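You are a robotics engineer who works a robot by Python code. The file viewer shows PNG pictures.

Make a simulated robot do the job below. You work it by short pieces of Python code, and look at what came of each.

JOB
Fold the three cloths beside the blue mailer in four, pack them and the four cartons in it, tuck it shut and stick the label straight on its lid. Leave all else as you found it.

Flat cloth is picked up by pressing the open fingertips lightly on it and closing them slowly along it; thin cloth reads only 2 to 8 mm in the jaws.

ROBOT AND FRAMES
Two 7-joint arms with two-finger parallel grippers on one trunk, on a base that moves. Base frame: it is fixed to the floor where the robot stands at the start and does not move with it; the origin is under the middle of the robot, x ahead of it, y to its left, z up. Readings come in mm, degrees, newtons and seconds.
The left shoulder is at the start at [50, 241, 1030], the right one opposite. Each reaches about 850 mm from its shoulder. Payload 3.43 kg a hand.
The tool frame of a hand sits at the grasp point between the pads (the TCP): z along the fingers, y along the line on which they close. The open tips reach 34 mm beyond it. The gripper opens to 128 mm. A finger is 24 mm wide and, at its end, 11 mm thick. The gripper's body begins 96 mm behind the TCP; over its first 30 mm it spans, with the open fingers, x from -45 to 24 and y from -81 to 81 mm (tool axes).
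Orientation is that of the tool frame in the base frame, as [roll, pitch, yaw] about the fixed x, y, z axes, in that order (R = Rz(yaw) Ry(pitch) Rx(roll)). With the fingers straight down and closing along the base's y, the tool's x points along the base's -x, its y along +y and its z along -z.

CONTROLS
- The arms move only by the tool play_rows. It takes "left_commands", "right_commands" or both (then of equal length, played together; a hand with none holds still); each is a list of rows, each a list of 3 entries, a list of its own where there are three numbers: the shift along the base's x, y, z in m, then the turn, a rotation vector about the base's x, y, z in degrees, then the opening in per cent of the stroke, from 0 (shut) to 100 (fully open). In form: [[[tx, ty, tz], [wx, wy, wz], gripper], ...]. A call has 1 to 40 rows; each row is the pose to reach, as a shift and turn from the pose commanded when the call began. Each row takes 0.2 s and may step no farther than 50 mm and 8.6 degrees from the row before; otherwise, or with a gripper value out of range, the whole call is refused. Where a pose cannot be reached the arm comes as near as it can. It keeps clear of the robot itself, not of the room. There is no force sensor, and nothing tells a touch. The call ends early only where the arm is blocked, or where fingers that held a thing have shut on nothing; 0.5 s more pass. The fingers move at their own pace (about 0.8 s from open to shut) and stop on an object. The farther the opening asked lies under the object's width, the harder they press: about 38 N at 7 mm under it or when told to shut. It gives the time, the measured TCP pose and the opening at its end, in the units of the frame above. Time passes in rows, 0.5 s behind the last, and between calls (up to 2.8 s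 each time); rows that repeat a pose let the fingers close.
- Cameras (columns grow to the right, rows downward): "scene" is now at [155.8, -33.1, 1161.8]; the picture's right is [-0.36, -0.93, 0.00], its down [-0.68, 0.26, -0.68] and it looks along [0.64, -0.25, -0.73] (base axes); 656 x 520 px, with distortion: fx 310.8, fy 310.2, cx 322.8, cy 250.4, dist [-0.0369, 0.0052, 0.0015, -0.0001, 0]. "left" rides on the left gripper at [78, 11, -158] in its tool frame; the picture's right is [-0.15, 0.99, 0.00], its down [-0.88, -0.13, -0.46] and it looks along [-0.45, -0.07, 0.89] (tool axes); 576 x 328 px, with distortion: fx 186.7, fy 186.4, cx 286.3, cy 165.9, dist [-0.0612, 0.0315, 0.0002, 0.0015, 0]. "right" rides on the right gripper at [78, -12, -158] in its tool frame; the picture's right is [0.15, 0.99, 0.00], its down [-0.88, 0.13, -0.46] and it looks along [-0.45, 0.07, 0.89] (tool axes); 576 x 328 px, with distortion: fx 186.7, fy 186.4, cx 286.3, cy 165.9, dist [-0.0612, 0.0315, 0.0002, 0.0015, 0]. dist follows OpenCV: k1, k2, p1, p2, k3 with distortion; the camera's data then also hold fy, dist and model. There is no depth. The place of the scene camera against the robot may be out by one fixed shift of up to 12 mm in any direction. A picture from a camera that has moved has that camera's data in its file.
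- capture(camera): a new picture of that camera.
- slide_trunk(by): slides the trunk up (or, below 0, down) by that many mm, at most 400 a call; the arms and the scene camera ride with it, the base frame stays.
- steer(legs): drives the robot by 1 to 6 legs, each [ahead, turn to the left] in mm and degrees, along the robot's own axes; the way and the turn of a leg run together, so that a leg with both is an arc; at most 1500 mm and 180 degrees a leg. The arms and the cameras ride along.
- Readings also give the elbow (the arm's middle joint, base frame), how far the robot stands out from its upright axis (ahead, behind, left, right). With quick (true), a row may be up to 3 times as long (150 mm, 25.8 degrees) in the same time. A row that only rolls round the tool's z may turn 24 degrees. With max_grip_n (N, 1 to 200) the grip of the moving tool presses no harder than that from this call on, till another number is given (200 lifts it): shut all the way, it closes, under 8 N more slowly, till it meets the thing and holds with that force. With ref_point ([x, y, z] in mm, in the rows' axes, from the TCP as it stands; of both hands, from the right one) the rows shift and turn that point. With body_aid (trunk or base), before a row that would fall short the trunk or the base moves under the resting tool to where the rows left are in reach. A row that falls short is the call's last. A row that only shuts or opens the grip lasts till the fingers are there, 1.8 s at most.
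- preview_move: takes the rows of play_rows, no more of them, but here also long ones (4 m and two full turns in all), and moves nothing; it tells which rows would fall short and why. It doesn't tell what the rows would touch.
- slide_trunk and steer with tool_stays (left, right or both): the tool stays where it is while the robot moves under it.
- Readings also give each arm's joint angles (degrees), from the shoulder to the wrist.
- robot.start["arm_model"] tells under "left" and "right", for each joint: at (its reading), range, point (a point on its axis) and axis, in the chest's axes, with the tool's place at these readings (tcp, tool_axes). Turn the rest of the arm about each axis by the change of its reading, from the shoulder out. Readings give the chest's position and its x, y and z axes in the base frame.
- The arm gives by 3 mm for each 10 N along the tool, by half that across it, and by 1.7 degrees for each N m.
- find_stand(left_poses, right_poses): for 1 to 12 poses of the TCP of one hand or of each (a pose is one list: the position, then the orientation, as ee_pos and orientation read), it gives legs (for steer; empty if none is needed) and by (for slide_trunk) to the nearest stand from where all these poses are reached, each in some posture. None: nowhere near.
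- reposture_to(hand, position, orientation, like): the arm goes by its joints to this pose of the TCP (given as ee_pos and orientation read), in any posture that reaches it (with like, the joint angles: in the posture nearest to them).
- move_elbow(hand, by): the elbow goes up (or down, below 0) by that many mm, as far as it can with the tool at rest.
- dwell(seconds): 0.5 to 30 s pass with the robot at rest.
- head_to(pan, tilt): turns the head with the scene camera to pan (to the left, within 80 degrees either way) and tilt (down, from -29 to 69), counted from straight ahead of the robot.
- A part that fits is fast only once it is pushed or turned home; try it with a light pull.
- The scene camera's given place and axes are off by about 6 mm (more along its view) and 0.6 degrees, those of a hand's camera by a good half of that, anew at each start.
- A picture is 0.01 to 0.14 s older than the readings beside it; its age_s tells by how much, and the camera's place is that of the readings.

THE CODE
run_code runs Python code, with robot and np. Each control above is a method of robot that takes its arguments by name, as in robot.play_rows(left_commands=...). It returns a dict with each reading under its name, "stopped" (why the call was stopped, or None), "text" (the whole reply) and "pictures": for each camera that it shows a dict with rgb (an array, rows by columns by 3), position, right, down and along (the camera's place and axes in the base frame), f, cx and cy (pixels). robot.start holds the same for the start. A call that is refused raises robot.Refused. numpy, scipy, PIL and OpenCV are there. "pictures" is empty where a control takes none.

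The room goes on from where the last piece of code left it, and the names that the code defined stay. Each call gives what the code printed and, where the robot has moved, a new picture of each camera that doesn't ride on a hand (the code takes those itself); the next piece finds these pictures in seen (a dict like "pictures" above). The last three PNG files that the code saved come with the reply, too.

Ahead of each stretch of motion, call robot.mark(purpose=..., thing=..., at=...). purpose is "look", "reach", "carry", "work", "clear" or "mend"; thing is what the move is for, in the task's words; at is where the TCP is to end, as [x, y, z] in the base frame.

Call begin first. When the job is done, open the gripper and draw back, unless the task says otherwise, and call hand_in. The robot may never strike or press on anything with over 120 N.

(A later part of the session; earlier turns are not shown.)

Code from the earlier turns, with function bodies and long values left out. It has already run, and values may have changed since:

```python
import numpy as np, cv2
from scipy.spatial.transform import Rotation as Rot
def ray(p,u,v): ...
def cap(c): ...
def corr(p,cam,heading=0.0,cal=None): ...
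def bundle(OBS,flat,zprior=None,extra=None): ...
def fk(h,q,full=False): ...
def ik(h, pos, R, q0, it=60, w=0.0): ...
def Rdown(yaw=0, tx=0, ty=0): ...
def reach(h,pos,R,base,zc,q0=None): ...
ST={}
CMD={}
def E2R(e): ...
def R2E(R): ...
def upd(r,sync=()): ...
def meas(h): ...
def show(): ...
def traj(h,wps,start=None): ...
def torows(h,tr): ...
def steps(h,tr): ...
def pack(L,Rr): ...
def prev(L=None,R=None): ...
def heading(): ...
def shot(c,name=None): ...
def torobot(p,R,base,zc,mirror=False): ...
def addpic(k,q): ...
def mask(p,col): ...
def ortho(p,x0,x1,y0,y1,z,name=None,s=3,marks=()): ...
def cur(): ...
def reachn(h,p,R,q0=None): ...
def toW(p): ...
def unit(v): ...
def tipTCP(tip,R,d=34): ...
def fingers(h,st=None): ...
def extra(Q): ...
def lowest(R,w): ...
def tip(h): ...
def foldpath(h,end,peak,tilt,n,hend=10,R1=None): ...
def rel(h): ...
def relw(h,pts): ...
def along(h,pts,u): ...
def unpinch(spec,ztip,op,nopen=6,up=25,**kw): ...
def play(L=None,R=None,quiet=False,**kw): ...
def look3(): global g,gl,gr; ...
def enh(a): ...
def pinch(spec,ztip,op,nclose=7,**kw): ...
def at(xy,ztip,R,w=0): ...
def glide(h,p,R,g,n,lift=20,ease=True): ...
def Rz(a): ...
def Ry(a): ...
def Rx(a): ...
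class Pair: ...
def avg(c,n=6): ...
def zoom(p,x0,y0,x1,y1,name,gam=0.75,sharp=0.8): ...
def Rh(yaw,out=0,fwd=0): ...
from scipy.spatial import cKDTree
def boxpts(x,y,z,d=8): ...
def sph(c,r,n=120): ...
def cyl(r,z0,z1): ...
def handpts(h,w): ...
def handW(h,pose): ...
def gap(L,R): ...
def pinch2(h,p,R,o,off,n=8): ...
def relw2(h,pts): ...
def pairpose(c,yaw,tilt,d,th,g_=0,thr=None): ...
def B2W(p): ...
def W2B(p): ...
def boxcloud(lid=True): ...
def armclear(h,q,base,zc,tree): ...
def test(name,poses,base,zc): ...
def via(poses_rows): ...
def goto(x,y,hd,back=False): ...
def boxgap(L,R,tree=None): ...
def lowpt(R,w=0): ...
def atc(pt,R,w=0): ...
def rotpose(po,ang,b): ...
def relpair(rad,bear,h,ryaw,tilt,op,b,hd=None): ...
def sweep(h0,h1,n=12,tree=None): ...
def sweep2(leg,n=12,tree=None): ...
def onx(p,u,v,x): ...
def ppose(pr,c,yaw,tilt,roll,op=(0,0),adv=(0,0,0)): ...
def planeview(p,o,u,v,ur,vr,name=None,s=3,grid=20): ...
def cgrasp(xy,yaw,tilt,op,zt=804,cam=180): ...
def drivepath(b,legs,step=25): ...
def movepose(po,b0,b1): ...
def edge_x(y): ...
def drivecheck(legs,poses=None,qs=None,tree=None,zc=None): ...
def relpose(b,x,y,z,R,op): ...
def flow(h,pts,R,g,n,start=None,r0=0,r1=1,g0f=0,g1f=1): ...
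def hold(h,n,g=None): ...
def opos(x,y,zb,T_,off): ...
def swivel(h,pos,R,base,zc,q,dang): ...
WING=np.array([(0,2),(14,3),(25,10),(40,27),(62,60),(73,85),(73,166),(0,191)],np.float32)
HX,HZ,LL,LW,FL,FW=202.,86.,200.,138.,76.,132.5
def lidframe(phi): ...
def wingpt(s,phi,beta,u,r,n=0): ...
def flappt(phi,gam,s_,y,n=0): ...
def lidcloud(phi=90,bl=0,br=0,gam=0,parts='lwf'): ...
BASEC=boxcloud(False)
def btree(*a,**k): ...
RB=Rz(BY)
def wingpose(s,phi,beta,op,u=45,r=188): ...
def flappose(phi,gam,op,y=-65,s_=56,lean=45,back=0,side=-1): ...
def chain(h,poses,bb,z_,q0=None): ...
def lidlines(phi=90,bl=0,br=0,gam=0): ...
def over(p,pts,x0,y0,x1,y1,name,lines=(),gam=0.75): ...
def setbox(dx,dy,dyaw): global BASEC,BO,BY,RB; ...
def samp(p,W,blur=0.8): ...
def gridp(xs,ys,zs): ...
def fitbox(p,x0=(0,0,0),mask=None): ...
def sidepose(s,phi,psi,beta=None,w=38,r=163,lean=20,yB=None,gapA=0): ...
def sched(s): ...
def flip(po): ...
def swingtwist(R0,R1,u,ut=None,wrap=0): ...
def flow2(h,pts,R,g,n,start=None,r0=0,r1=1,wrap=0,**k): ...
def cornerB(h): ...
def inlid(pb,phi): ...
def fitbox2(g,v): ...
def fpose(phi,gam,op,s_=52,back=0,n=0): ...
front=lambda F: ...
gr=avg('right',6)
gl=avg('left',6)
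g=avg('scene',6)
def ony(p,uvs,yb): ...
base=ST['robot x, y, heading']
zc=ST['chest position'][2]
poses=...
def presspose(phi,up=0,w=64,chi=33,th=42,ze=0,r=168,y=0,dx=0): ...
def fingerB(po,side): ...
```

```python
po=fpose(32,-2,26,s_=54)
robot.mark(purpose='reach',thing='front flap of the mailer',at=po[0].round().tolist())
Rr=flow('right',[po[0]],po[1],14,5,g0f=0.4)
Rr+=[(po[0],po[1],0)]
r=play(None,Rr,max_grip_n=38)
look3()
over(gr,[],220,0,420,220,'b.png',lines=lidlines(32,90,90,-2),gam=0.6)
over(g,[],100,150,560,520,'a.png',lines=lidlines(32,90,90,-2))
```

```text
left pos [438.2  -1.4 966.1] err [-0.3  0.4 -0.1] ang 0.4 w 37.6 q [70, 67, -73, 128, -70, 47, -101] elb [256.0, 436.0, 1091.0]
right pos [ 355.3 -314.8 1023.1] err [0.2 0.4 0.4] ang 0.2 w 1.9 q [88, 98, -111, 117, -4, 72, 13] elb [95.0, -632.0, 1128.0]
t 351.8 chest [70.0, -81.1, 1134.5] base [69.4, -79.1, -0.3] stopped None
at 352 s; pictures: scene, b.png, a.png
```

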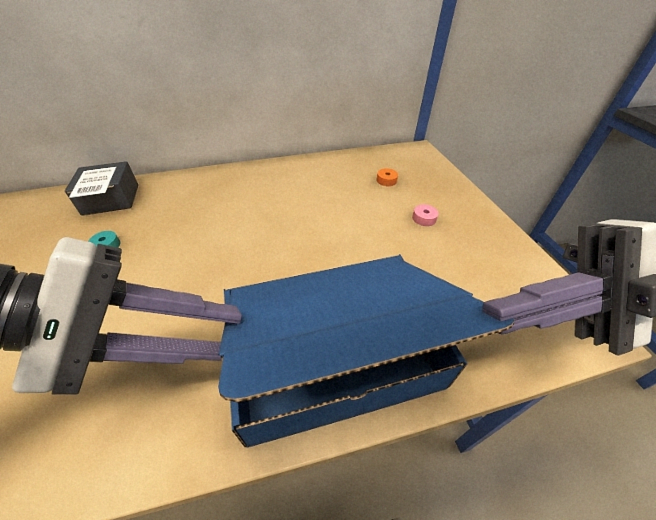

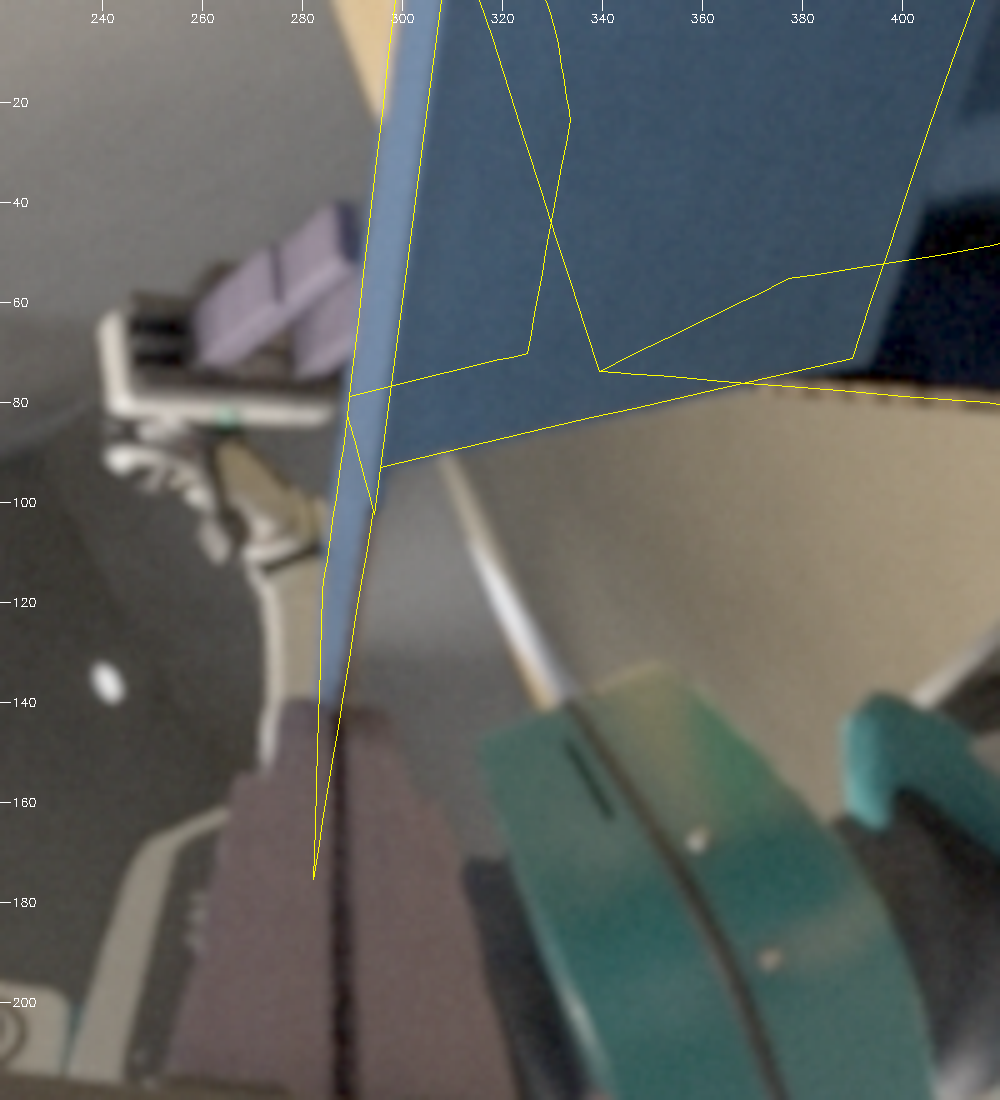

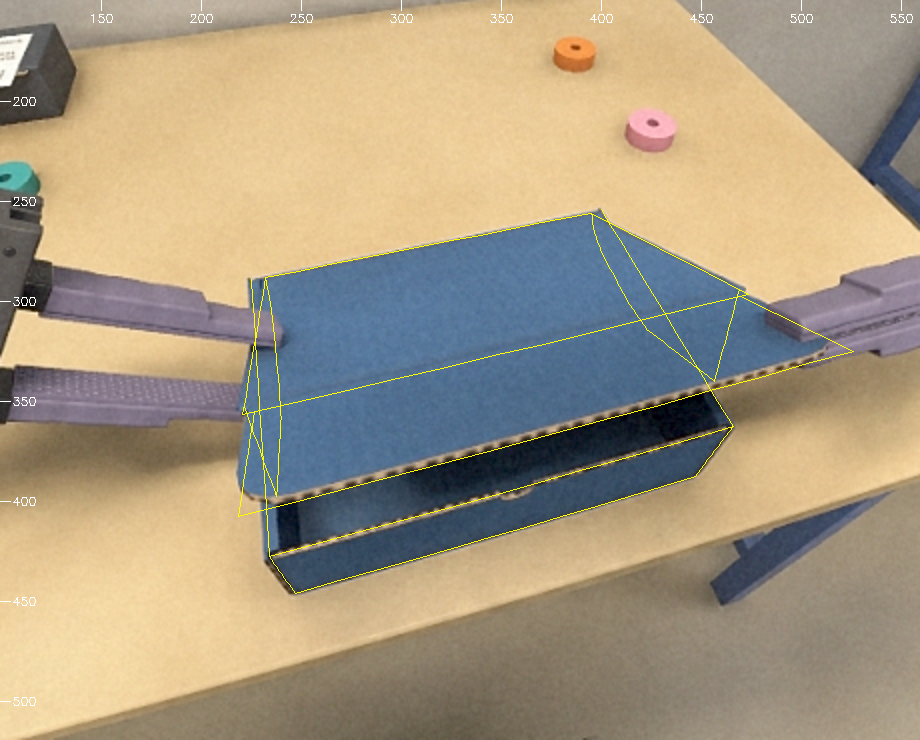

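```python
N=18
u=np.arange(1,N+1)/N; s=0.6*u+0.4*(0.5-0.5*np.cos(np.pi*u))
phis=32-7*s; gams=-2+104*s
Rr=[fpose(p_,g_,0,s_=54) for p_,g_ in zip(phis,gams)]
PP=dict(chi=32,th=42,y=-15,w=64)
pe=presspose(25,7,**PP)
p0=CMD['left'][0]
Lr=flow('left',[p0+[0,4,45],(p0+pe[0])/2+[5,10,72],pe[0]+[-2,6,32],pe[0]],pe[1],64,N,r0=0.15,r1=0.85,g0f=0.3,g1f=0.8)
print([round(btree(p_,90,90,g_).query(handW('left',l))[0].min()) for p_,g_,l in zip(phis,gams,Lr)])
print([round(cKDTree(BASEC).query(handW('right',l))[0].min()) for l in Rr])
print(gap(Lr,Rr)); print(steps('left',Lr),steps('right',Rr))
print(prev(Lr,Rr))
```

```text
[6, 7, 8, 13, 14, 18, 22, 24, 22, 18, 13, 15, 17, 19, 20, 18, 15, 9]
[112, 108, 102, 97, 91, 84, 77, 70, 62, 53, 43, 35, 28, 24, 21, 19, 17, 17]
[250, 250, 251, 253, 251, 242, 229, 214, 200, 187, 169, 152, 138, 128, 122, 116, 108, 101]
(np.float64(20.9), np.float64(2.6)) (np.float64(8.4), np.float64(7.6))
rows 18 {'left': (np.float64(20.9), np.float64(2.6)), 'right': (np.float64(8.4), np.float64(7.6))}
every row is in reach
{'stopped': None, 'text': 'every row is in reach', 'every row is in reach': '', 'pictures': {}}
at 352 s; pictures: scene
```

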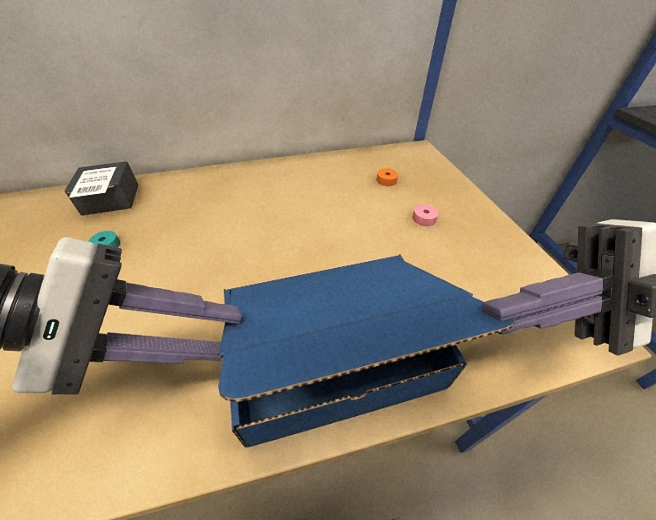

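```python
robot.mark(purpose='work',thing='front flap of the mailer',at=Rr[-1][0].round().tolist())
r=play(Lr[:13],Rr[:13])
look3()
ph,ga=phis[12],gams[12]; print(ph,ga)
over(gr,[],150,0,450,300,'b.png',lines=lidlines(ph,90,90,ga),gam=0.6)
over(g,[],100,150,560,520,'a.png',lines=lidlines(ph,90,90,ga))
over(gl,[],100,0,480,328,'c.png',lines=lidlines(ph,90,90,ga),gam=0.6)
```

```text
left pos [ 385.  -130.8 1028.4] err [-0.3 -0.4  0.2] ang 0.3 w 60.7 q [90, 40, -78, 132, -88, 50, -30] elb [372.0, 343.0, 1137.0]
right pos [ 356.4 -315.3  934.4] err [-0.  -0.2 -0.1] ang 0.5 w 1.9 q [80, 88, -120, 108, 0, 72, -90] elb [144.0, -632.0, 1120.0]
t 355.1 chest [70.3, -81.1, 1134.8] base [69.4, -79.1, -0.3] stopped None
26.666764013105514 77.23664894814668
at 355 s; pictures: scene, b.png, a.png, c.png
```

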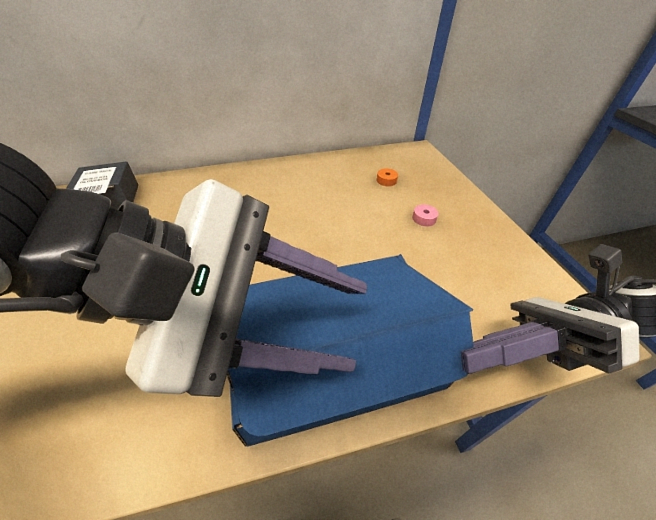

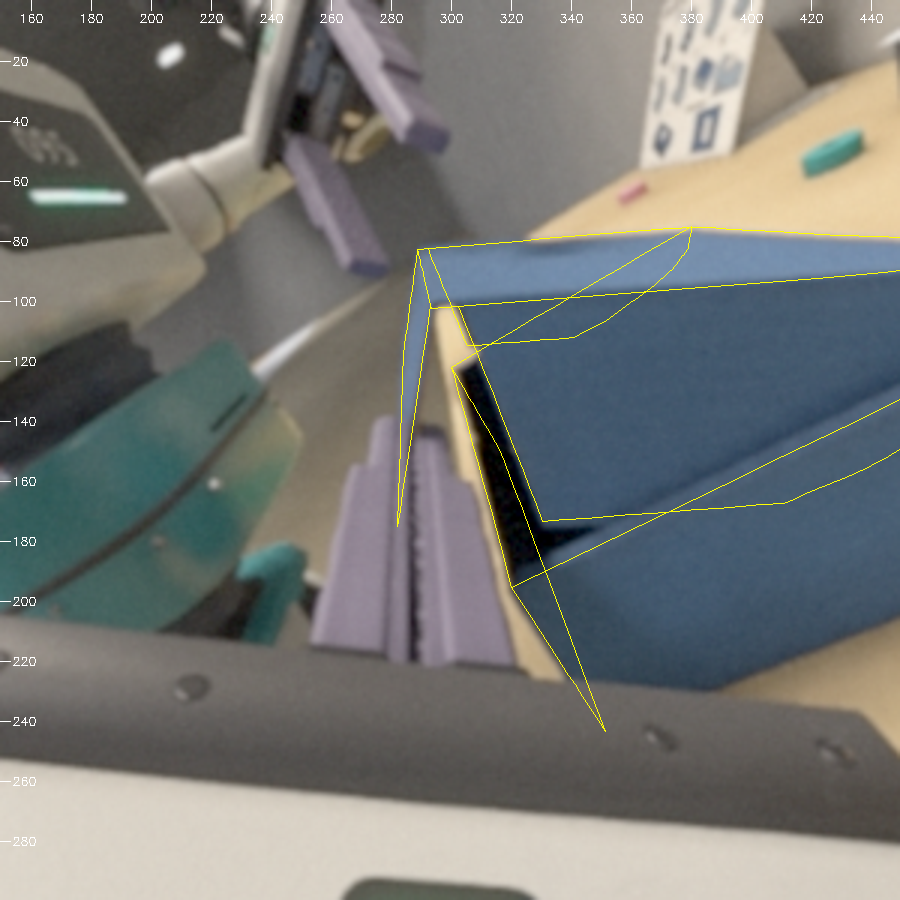

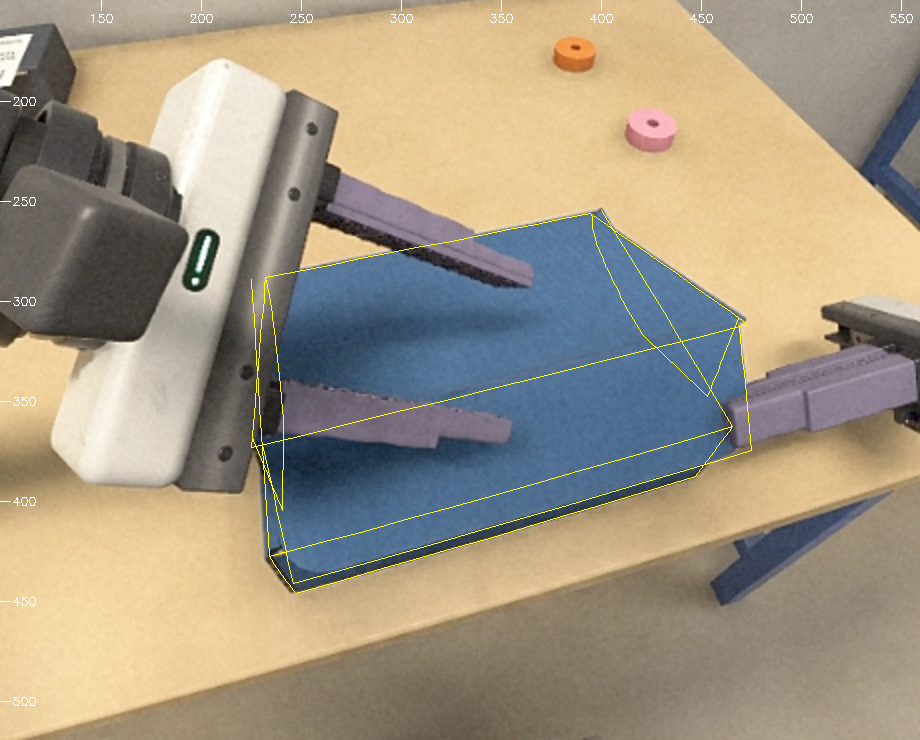

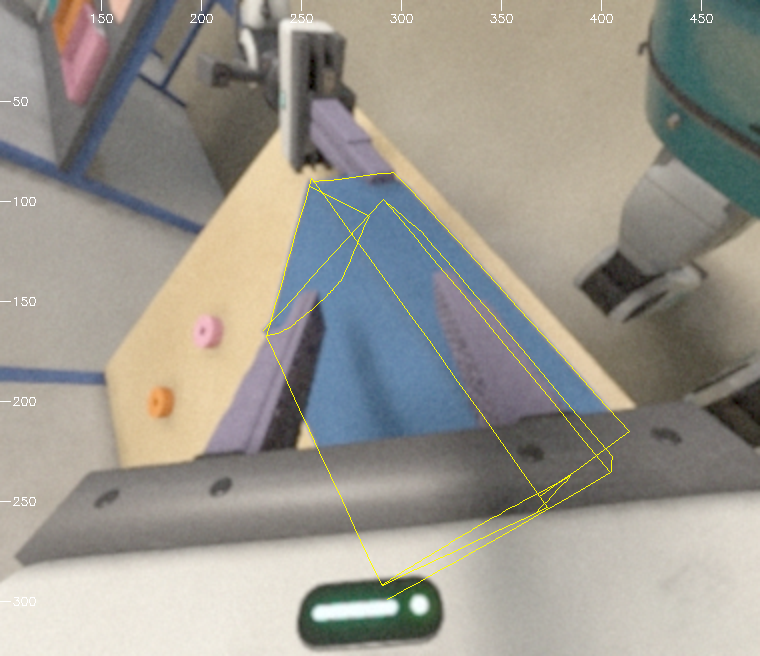

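```python
n=7; u=np.arange(1,n+1)/n; s=np.sin(u*np.pi/2)
ph2=ph+(23-ph)*(0.5*u+0.5*s); ga2=ga+(102.5-ga)*s
Rr=[fpose(p_,g_,0,s_=54) for p_,g_ in zip(ph2,ga2)]
pe=presspose(23,4,**PP)
Lr=flow('left',[pe[0]+[-2,6,30],pe[0]],pe[1],64,n,r1=0.5,g1f=0.3)
print([round(btree(p_,90,90,g_).query(handW('left',l))[0].min()) for p_,g_,l in zip(ph2,ga2,Lr)])
print([round(cKDTree(BASEC).query(handW('right',l))[0].min()) for l in Rr])
r=play(Lr,Rr)
gr=avg('right',4); gl=avg('left',4); g=avg('scene',4)
ph,ga=23,102.5
over(gr,[],220,60,400,240,'b.png',lines=lidlines(ph,90,90,ga),gam=0.6)
zoom(g,200,280,520,470,'a.png')
zoom(gl,220,40,440,240,'c.png',gam=0.6)
```

```text
[19, 21, 22, 21, 16, 10, 6]
[23, 19, 16, 14, 13, 12, 11]
left pos [ 378.  -151.9  973.6] err [ 0.1 -0.  -0.4] ang 0.1 w 63.6 q [84, 36, -85, 132, -101, 47, -20] elb [384.0, 323.0, 1111.0]
right pos [ 375.1 -314.5  911.4] err [-0.4 -0.1 -0. ] ang 0.5 w 1.9 q [79, 82, -122, 102, 3, 73, -123] elb [176.0, -627.0, 1113.0]
t 356.9 chest [70.2, -81.1, 1134.6] base [69.4, -79.1, -0.3] stopped None
at 357 s; pictures: scene, b.png, a.png, c.png
```

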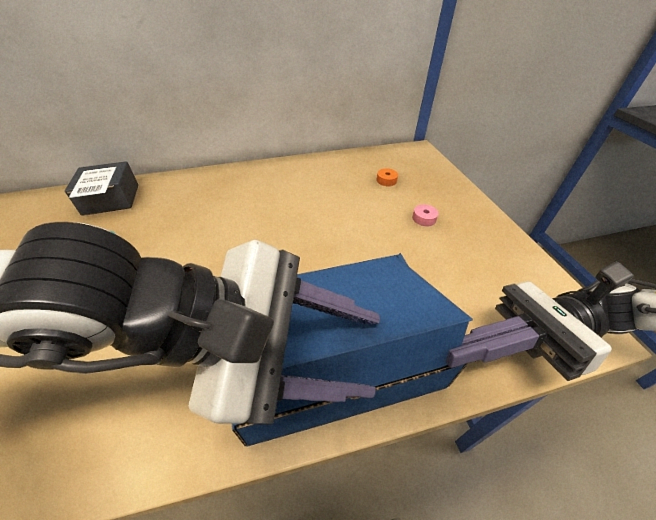

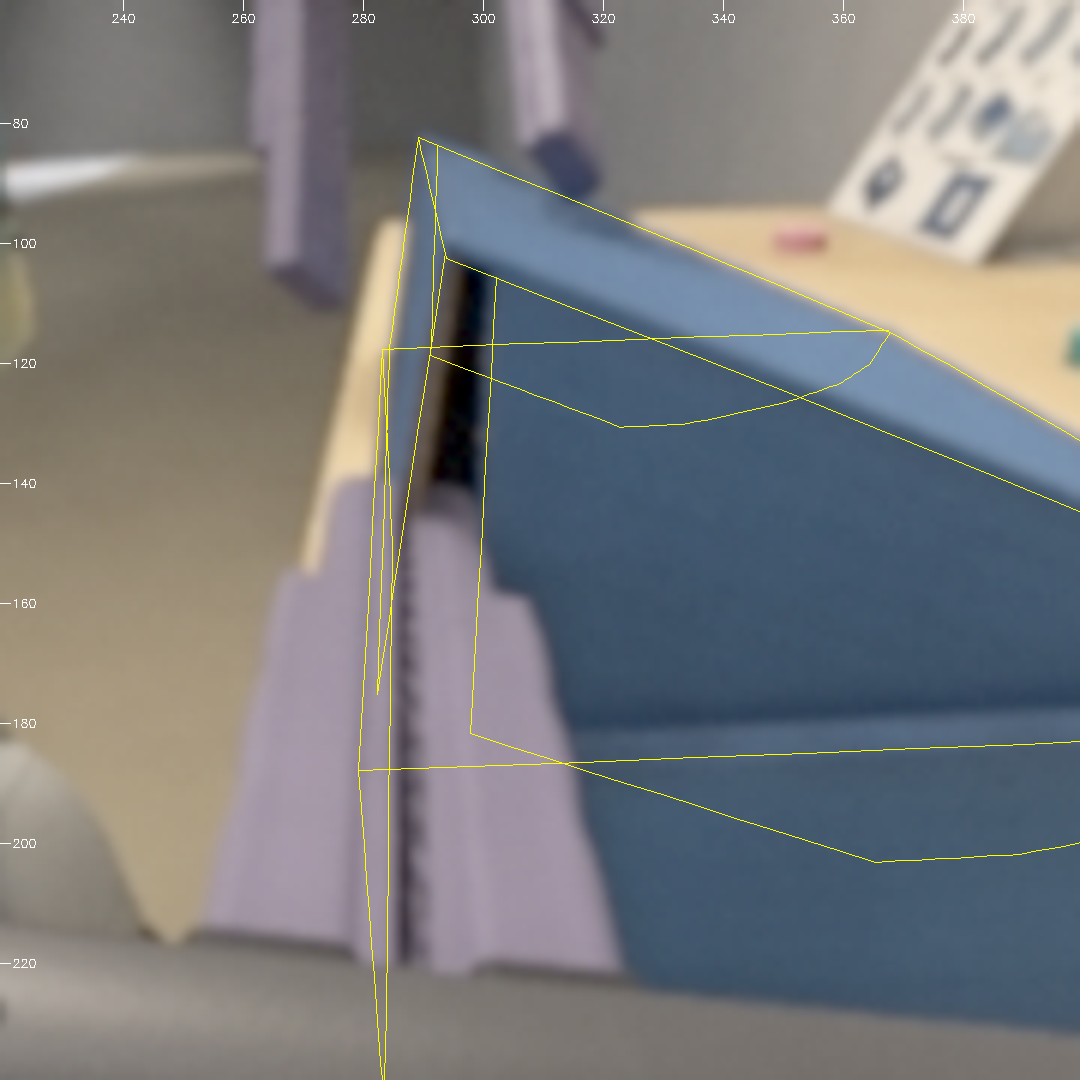

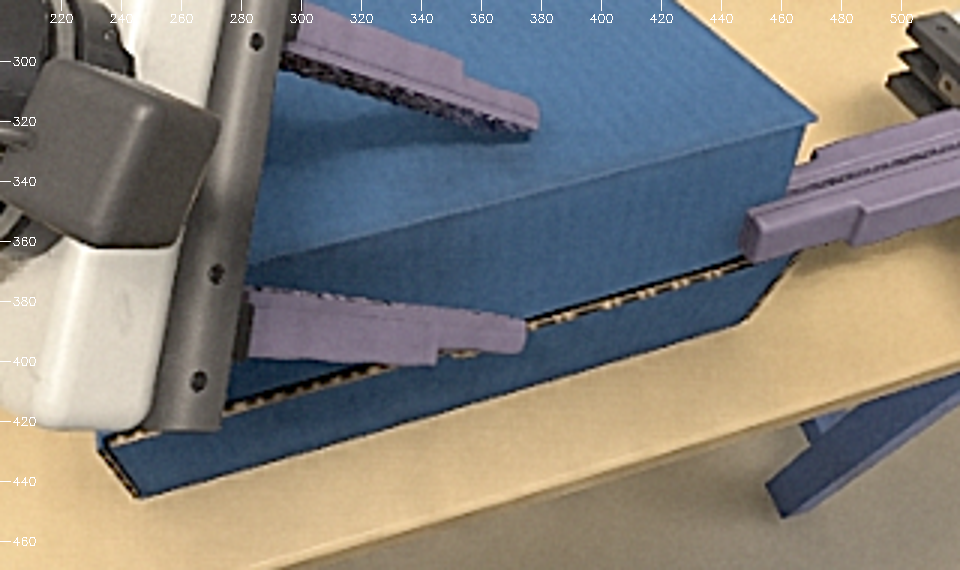

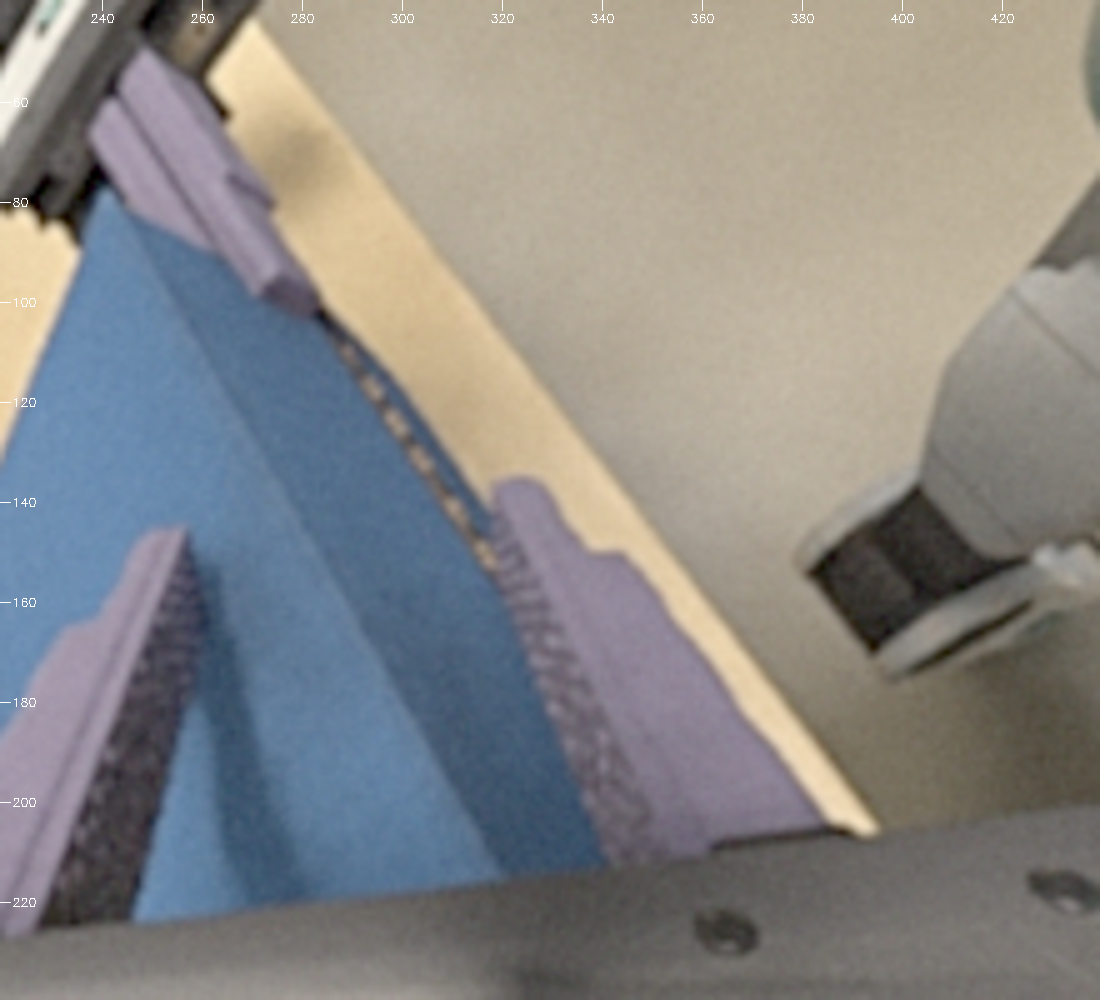

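```python
gl=avg('left',12); g=avg('scene',12)
import matplotlib
matplotlib.use('Agg'); import matplotlib.pyplot as plt
fig,ax=plt.subplots(2,1,figsize=(10,9))
xs=np.arange(-14,14,0.25)
for a_,p,yr in((ax[0],gl,[(-90,-60),(-60,-30)]),(ax[1],g,[(-105,-70),(-70,-35),(40,80)])):
    print('cam in box',W2B(np.array(p['position'])[None]).round())
    for y0,y1 in yr:
        ys=np.arange(y0,y1,0.5)
        prof=np.array([samp(p,B2W(np.c_[np.full(len(ys),x),ys,np.full(len(ys),85.)]),0.01).mean(0) for x in xs])
        a_.plot(xs,prof[:,0],'r',xs,prof[:,2],'b')
    a_.grid()
fig.savefig('a.png')
```

```text
Traceback (most recent call last):
  File "code168", line 2, in <module>
    import matplotlib
ModuleNotFoundError: No module named 'matplotlib'
at 357 s; pictures: none, as the robot has not moved
```

```python
gl=avg('left',12); g=avg('scene',12)
xs=np.arange(-8,14,1.)
print(xs.astype(int))
for p,yr in((gl,[(-90,-60),(-60,-30)]),(g,[(-105,-70),(-70,-40),(45,80)])):
    print('cam in box',W2B(np.array(p['position'])[None]).round())
    for y0,y1 in yr:
        ys=np.arange(y0,y1,0.5)
        prof=np.array([samp(p,B2W(np.c_[np.full(len(ys),x),ys,np.full(len(ys),85.)]),0.3).mean(0) for x in xs])
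        print(y0,'R',prof[:,0].astype(int)); print(y0,'B',prof[:,2].astype(int))
zoom(g,370,350,470,410,'a.png'); zoom(gl,270,85,340,165,'c.png',gam=0.6); zoom(g,220,380,340,450,'b.png')
```

```text
[-8 -7 -6 -5 -4 -3 -2 -1  0  1  2  3  4  5  6  7  8  9 10 11 12 13]
cam in box [[-31.  92. 325.]]
-90 R [91 66 50 45 46 53 62 70 72 67 58 50 45 42 41 40 39 39 40 40 39 39]
-90 B [76 68 65 65 65 65 65 65 65 65 67 73 80 85 88 89 90 90 90 90 91 91]
-60 R [87 63 47 42 45 51 60 68 72 68 59 50 45 43 41 40 39 39 40 40 40 39]
-60 B [78 69 66 66 66 65 63 62 63 65 68 73 80 86 88 89 90 90 90 91 91 91]
cam in box [[-123.   80.  474.]]
-105 R [33 33 33 34 35 38 46 59 78 96 68 22 27 45 44 41 40 39 39 39 39 39]
-105 B [73 73 73 73 72 70 65 57 57 67 46 20 47 82 90 90 90 90 90 90 90 91]
-70 R [33 33 34 34 35 38 44 54 72 98 69 22 28 47 44 41 40 40 40 40 40 40]
-70 B [72 73 73 74 74 71 65 55 52 68 46 19 48 83 90 90 90 91 91 91 92 92]
45 R [22 21 21 21 22 24 31 46 46 31 13  3 12 25 32 39 47 53 59 65 72 82]
45 B [52 51 51 51 50 48 44 44 34 18  6  6 24 44 54 60 66 70 75 79 84 92]
at 357 s; pictures: a.png, c.png, b.png
```

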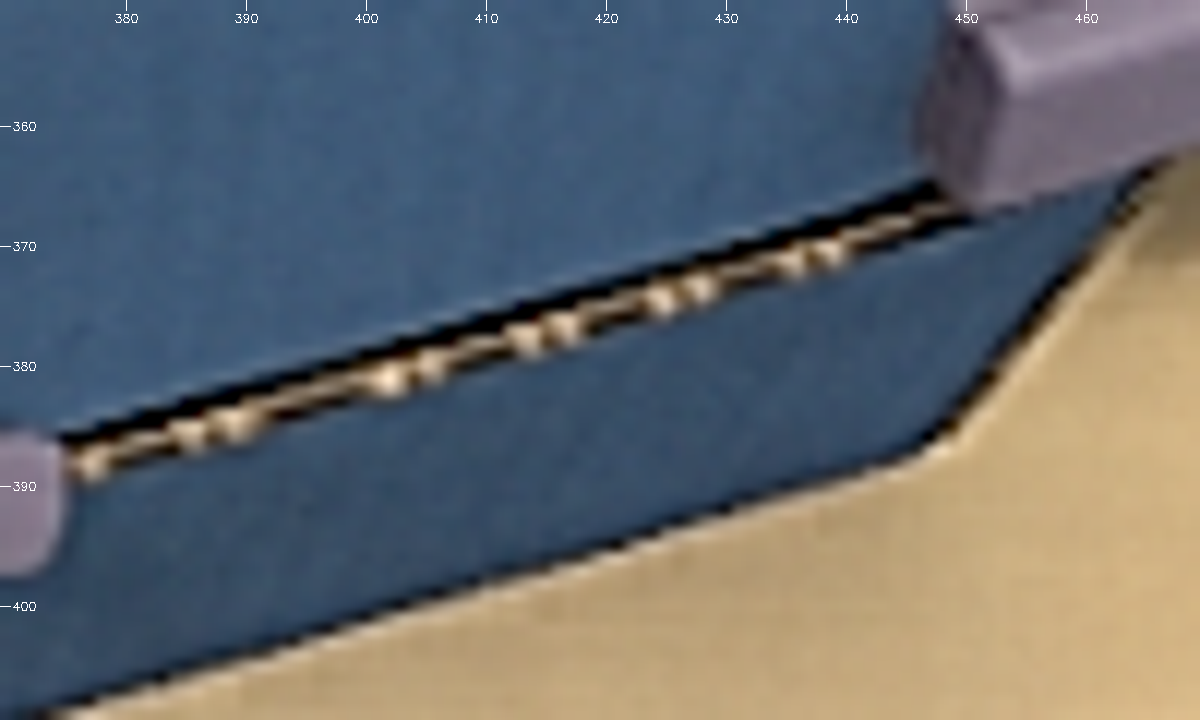

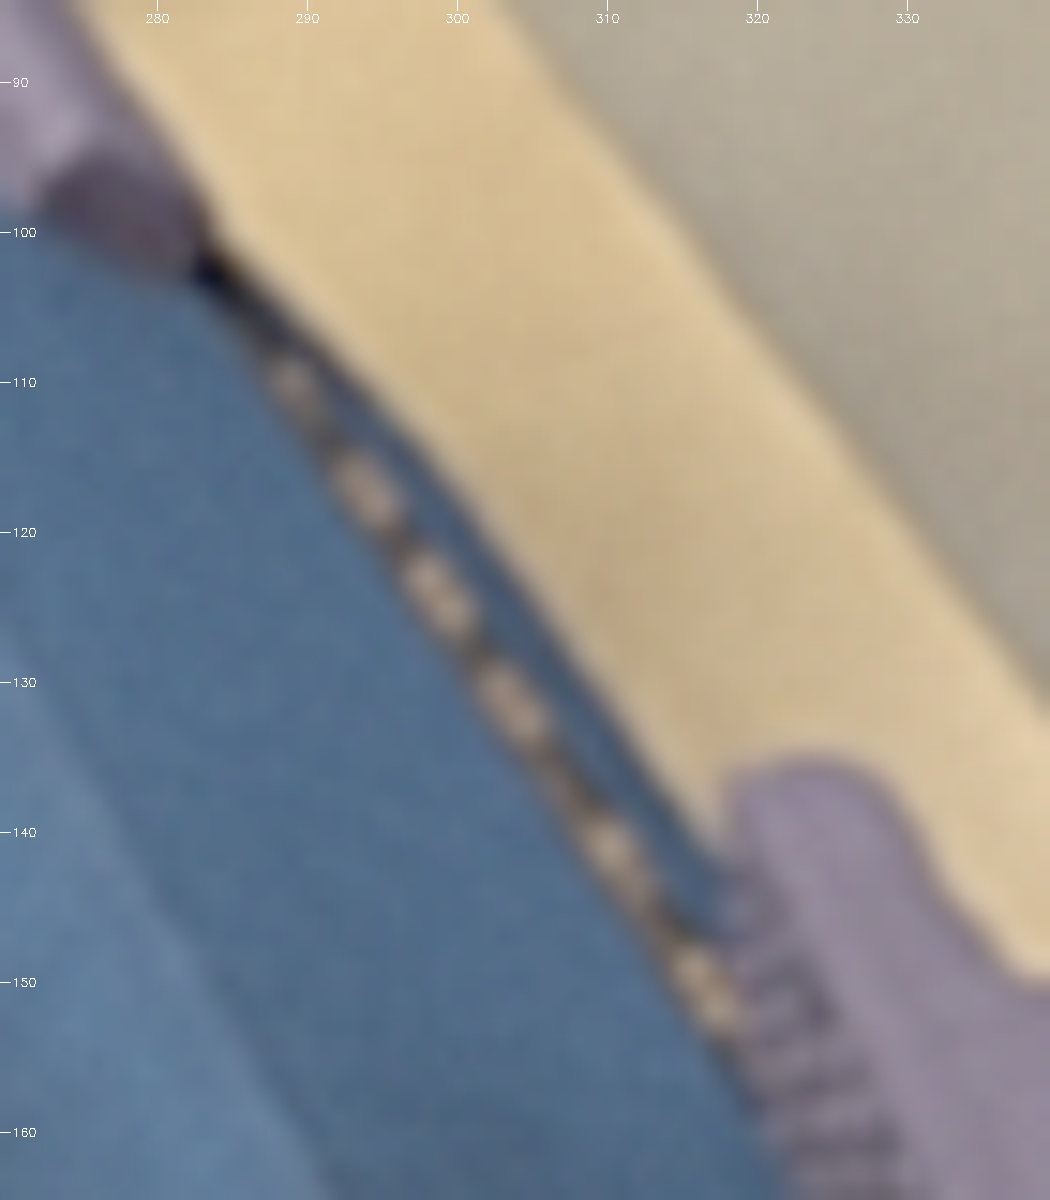

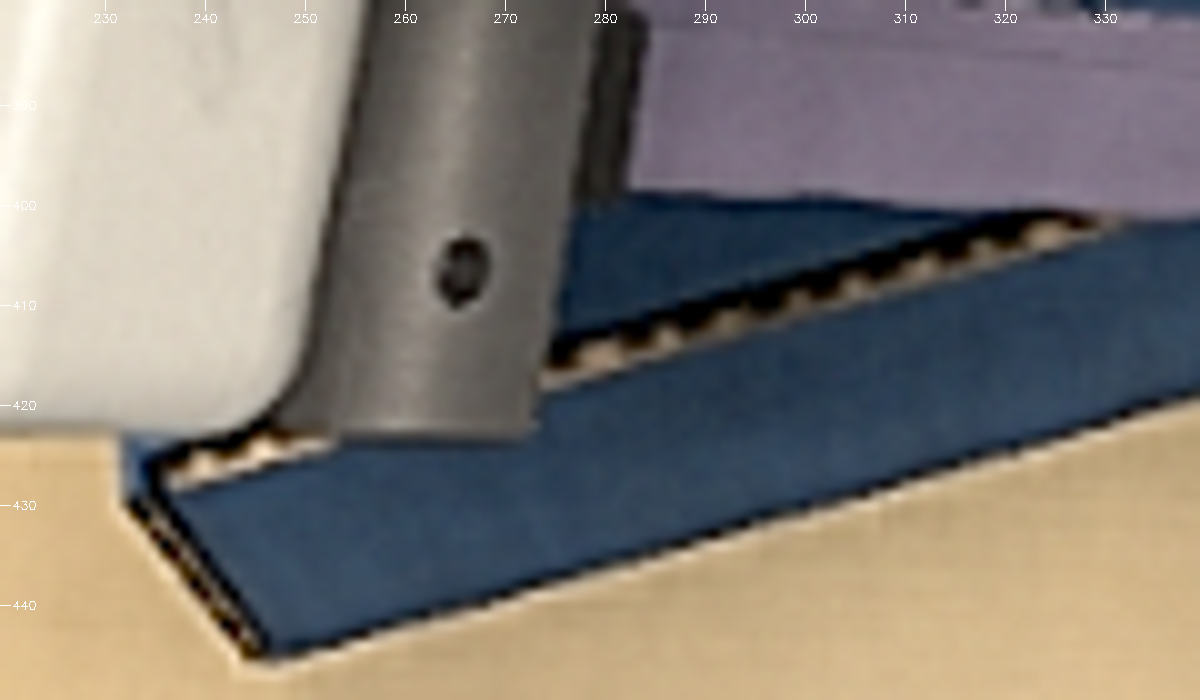

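```python
seq=[(22.8,103.8),(22.2,104.5),(21.3,104.5),(20.4,104.3)]
Rr=[fpose(p_,g_,0,s_=54) for p_,g_ in seq]
Lr=[presspose(p_,3,**PP) for p_,g_ in seq]
robot.mark(purpose='work',thing='front flap into the mailer',at=Rr[-1][0].round().tolist())
r=play(Lr,Rr)
gr=avg('right',4); gl=avg('left',8); g=avg('scene',8)
def profs(sets):
    print(xs.astype(int))
    for p,yr in sets:
        for y0,y1 in yr:
            ys=np.arange(y0,y1,0.5)
            prof=np.array([samp(p,B2W(np.c_[np.full(len(ys),x),ys,np.full(len(ys),85.)]),0.3).mean(0) for x in xs])
            print(y0,'R',prof[:,0].astype(int)); print(y0,'B',prof[:,2].astype(int))
profs(((gl,[(-90,-40)]),(g,[(-105,-45),(45,80)])))
zoom(g,370,350,470,410,'a.png'); zoom(gl,270,85,340,165,'c.png',gam=0.6); over(gr,[],220,60,400,240,'b.png',lines=lidlines(20.4,90,90,104),gam=0.6)
```

```text
left pos [ 374.3 -152.4  966.7] err [-0.3 -0.4  0.6] ang 0.1 w 63.6 q [84, 36, -86, 133, -103, 46, -19] elb [384.0, 323.0, 1106.0]
right pos [ 376.5 -314.4  902.5] err [ 0.3 -0.   0.1] ang 0.9 w 1.9 q [78, 80, -122, 100, 3, 74, -128] elb [182.0, -626.0, 1110.0]
t 358.0 chest [70.3, -81.2, 1134.7] base [69.4, -79.1, -0.3] stopped None
[-8 -7 -6 -5 -4 -3 -2 -1  0  1  2  3  4  5  6  7  8  9 10 11 12 13]
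-90 R [144 129 105  77  55  43  40  43  50  57  64  66  61  52  44  39  38  37
  37  37  37  37]
-90 B [91 88 80 69 62 60 61 61 61 62 65 69 71 73 75 78 81 83 84 85 85 85]
-105 R [33 32 32 32 32 33 33 35 39 46 54 71 79 56 41 37 36 37 37 38 38 38]
-105 B [70 70 70 70 70 71 71 70 66 59 49 59 74 70 71 78 82 84 85 86 87 87]
45 R [20 19 18 18 20 27 36 45 55 64 67 72 81 90 95 97 98 98 98 97 96 95]
45 B [ 47  46  44  43  45  50  56  60  65  69  69  74  85  95 101 103 104 104
 104 103 102 101]
at 358 s; pictures: scene, a.png, c.png, b.png
```

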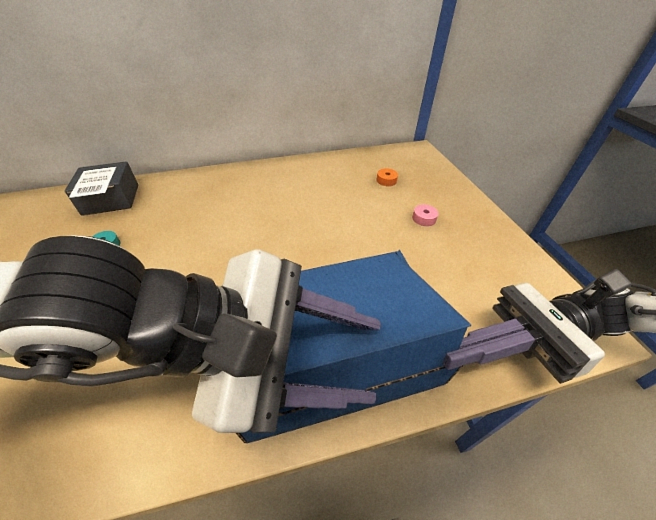

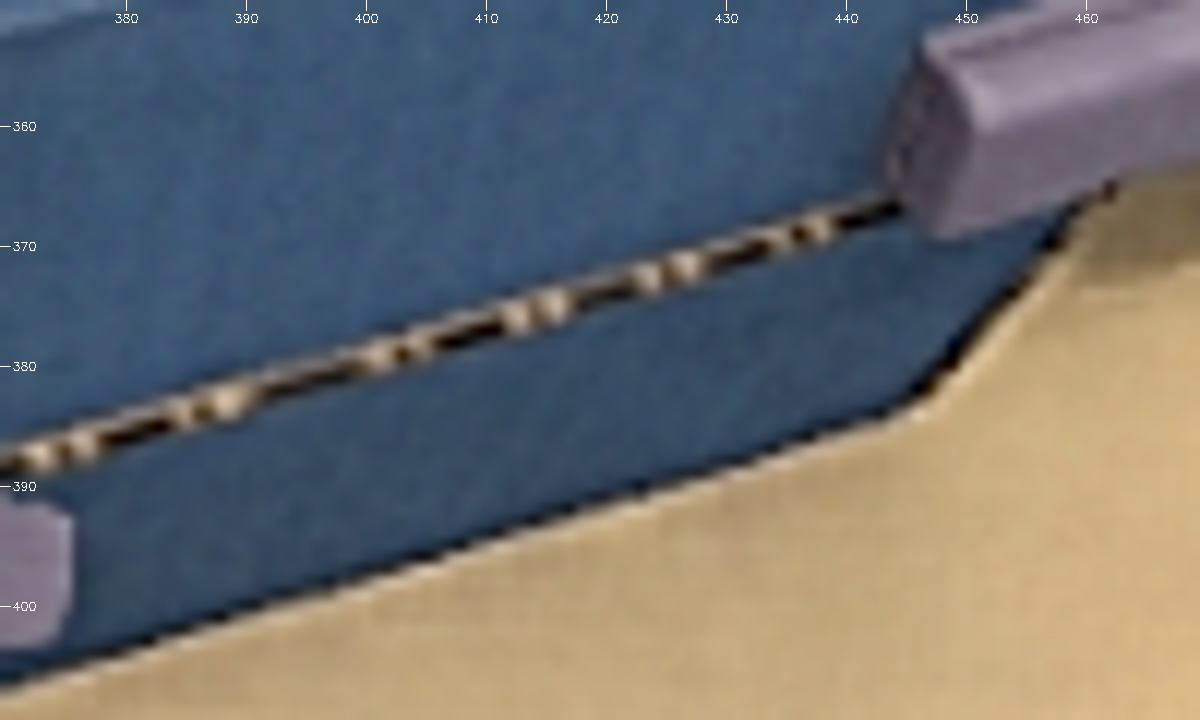

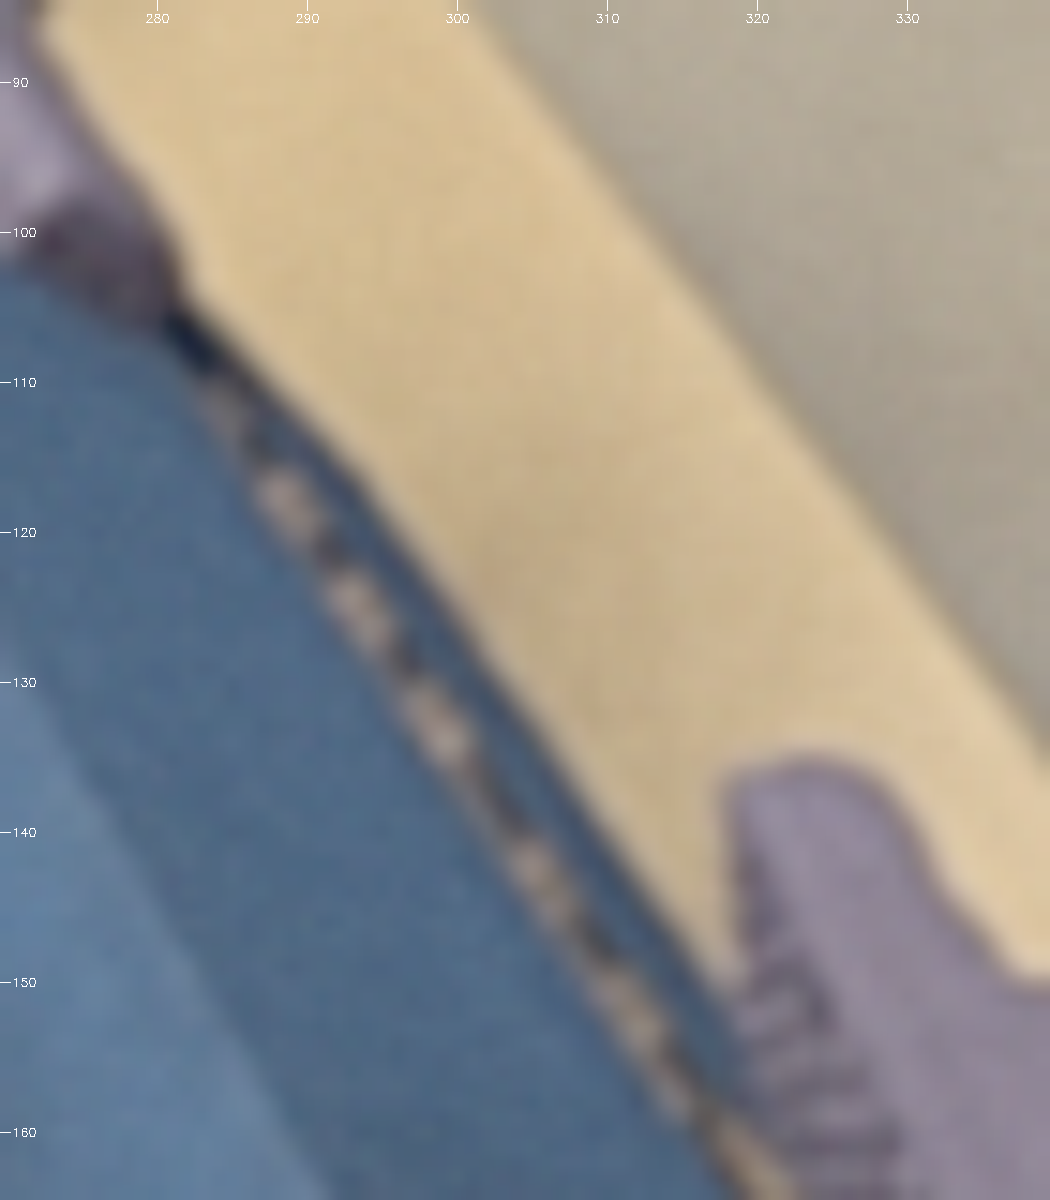

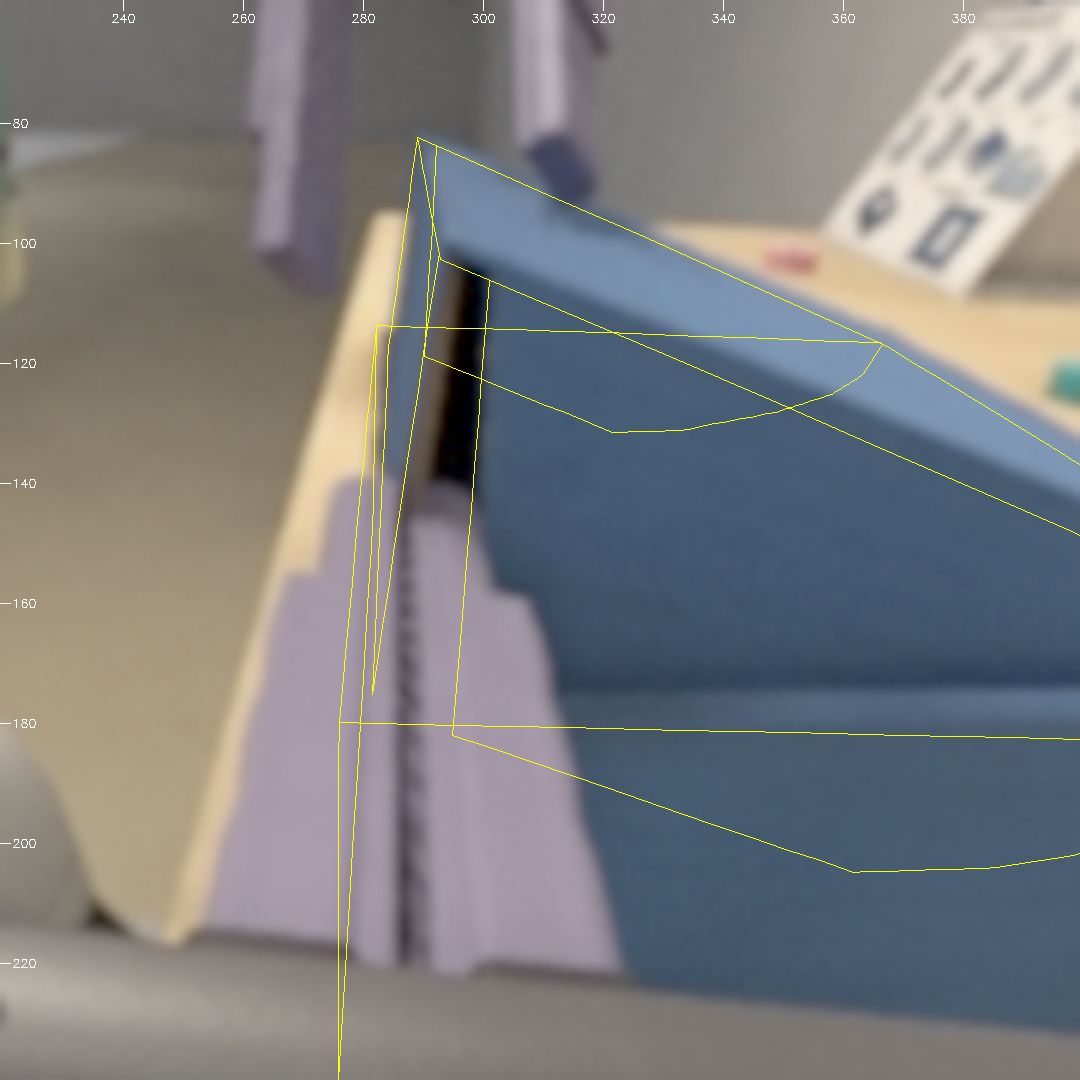

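```python
pr=fpose(19.4,103.8,0,s_=54); pl=presspose(19.4,0,**PP)
Rr=[pr,(pr[0],pr[1],6)]; Lr=[pl,pl]
out=pr[0]+RB@np.array([-3,-50,4])
robot.mark(purpose='clear',thing='front flap of the mailer',at=out.round().tolist())
Rr+=flow('right',[pr[0]+RB@np.array([-1,-24,1]),out],pr[1],6,4,start=(pr[0],pr[1],6)); Lr+=[pl]*4
r=play(Lr,Rr)
look3()
zoom(g,200,240,520,470,'a.png'); zoom(gl,220,40,440,240,'c.png',gam=0.6); over(gr,[],200,40,480,240,'b.png',lines=lidlines(19.4,90,90,102),gam=0.6)
```

```text
left pos [ 372.7 -151.8  961.2] err [0.2 0.3 0.6] ang 0.2 w 63.6 q [83, 36, -87, 133, -105, 46, -19] elb [383.0, 324.0, 1102.0]
right pos [ 374.  -364.5  903.3] err [-0.4 -0.   0.3] ang 0.3 w 5.7 q [77, 83, -120, 93, 2, 82, -128] elb [168.0, -628.0, 1112.0]
t 359.8 chest [70.1, -81.1, 1134.6] base [69.4, -79.1, -0.3] stopped None
at 360 s; pictures: scene, a.png, c.png, b.png
```

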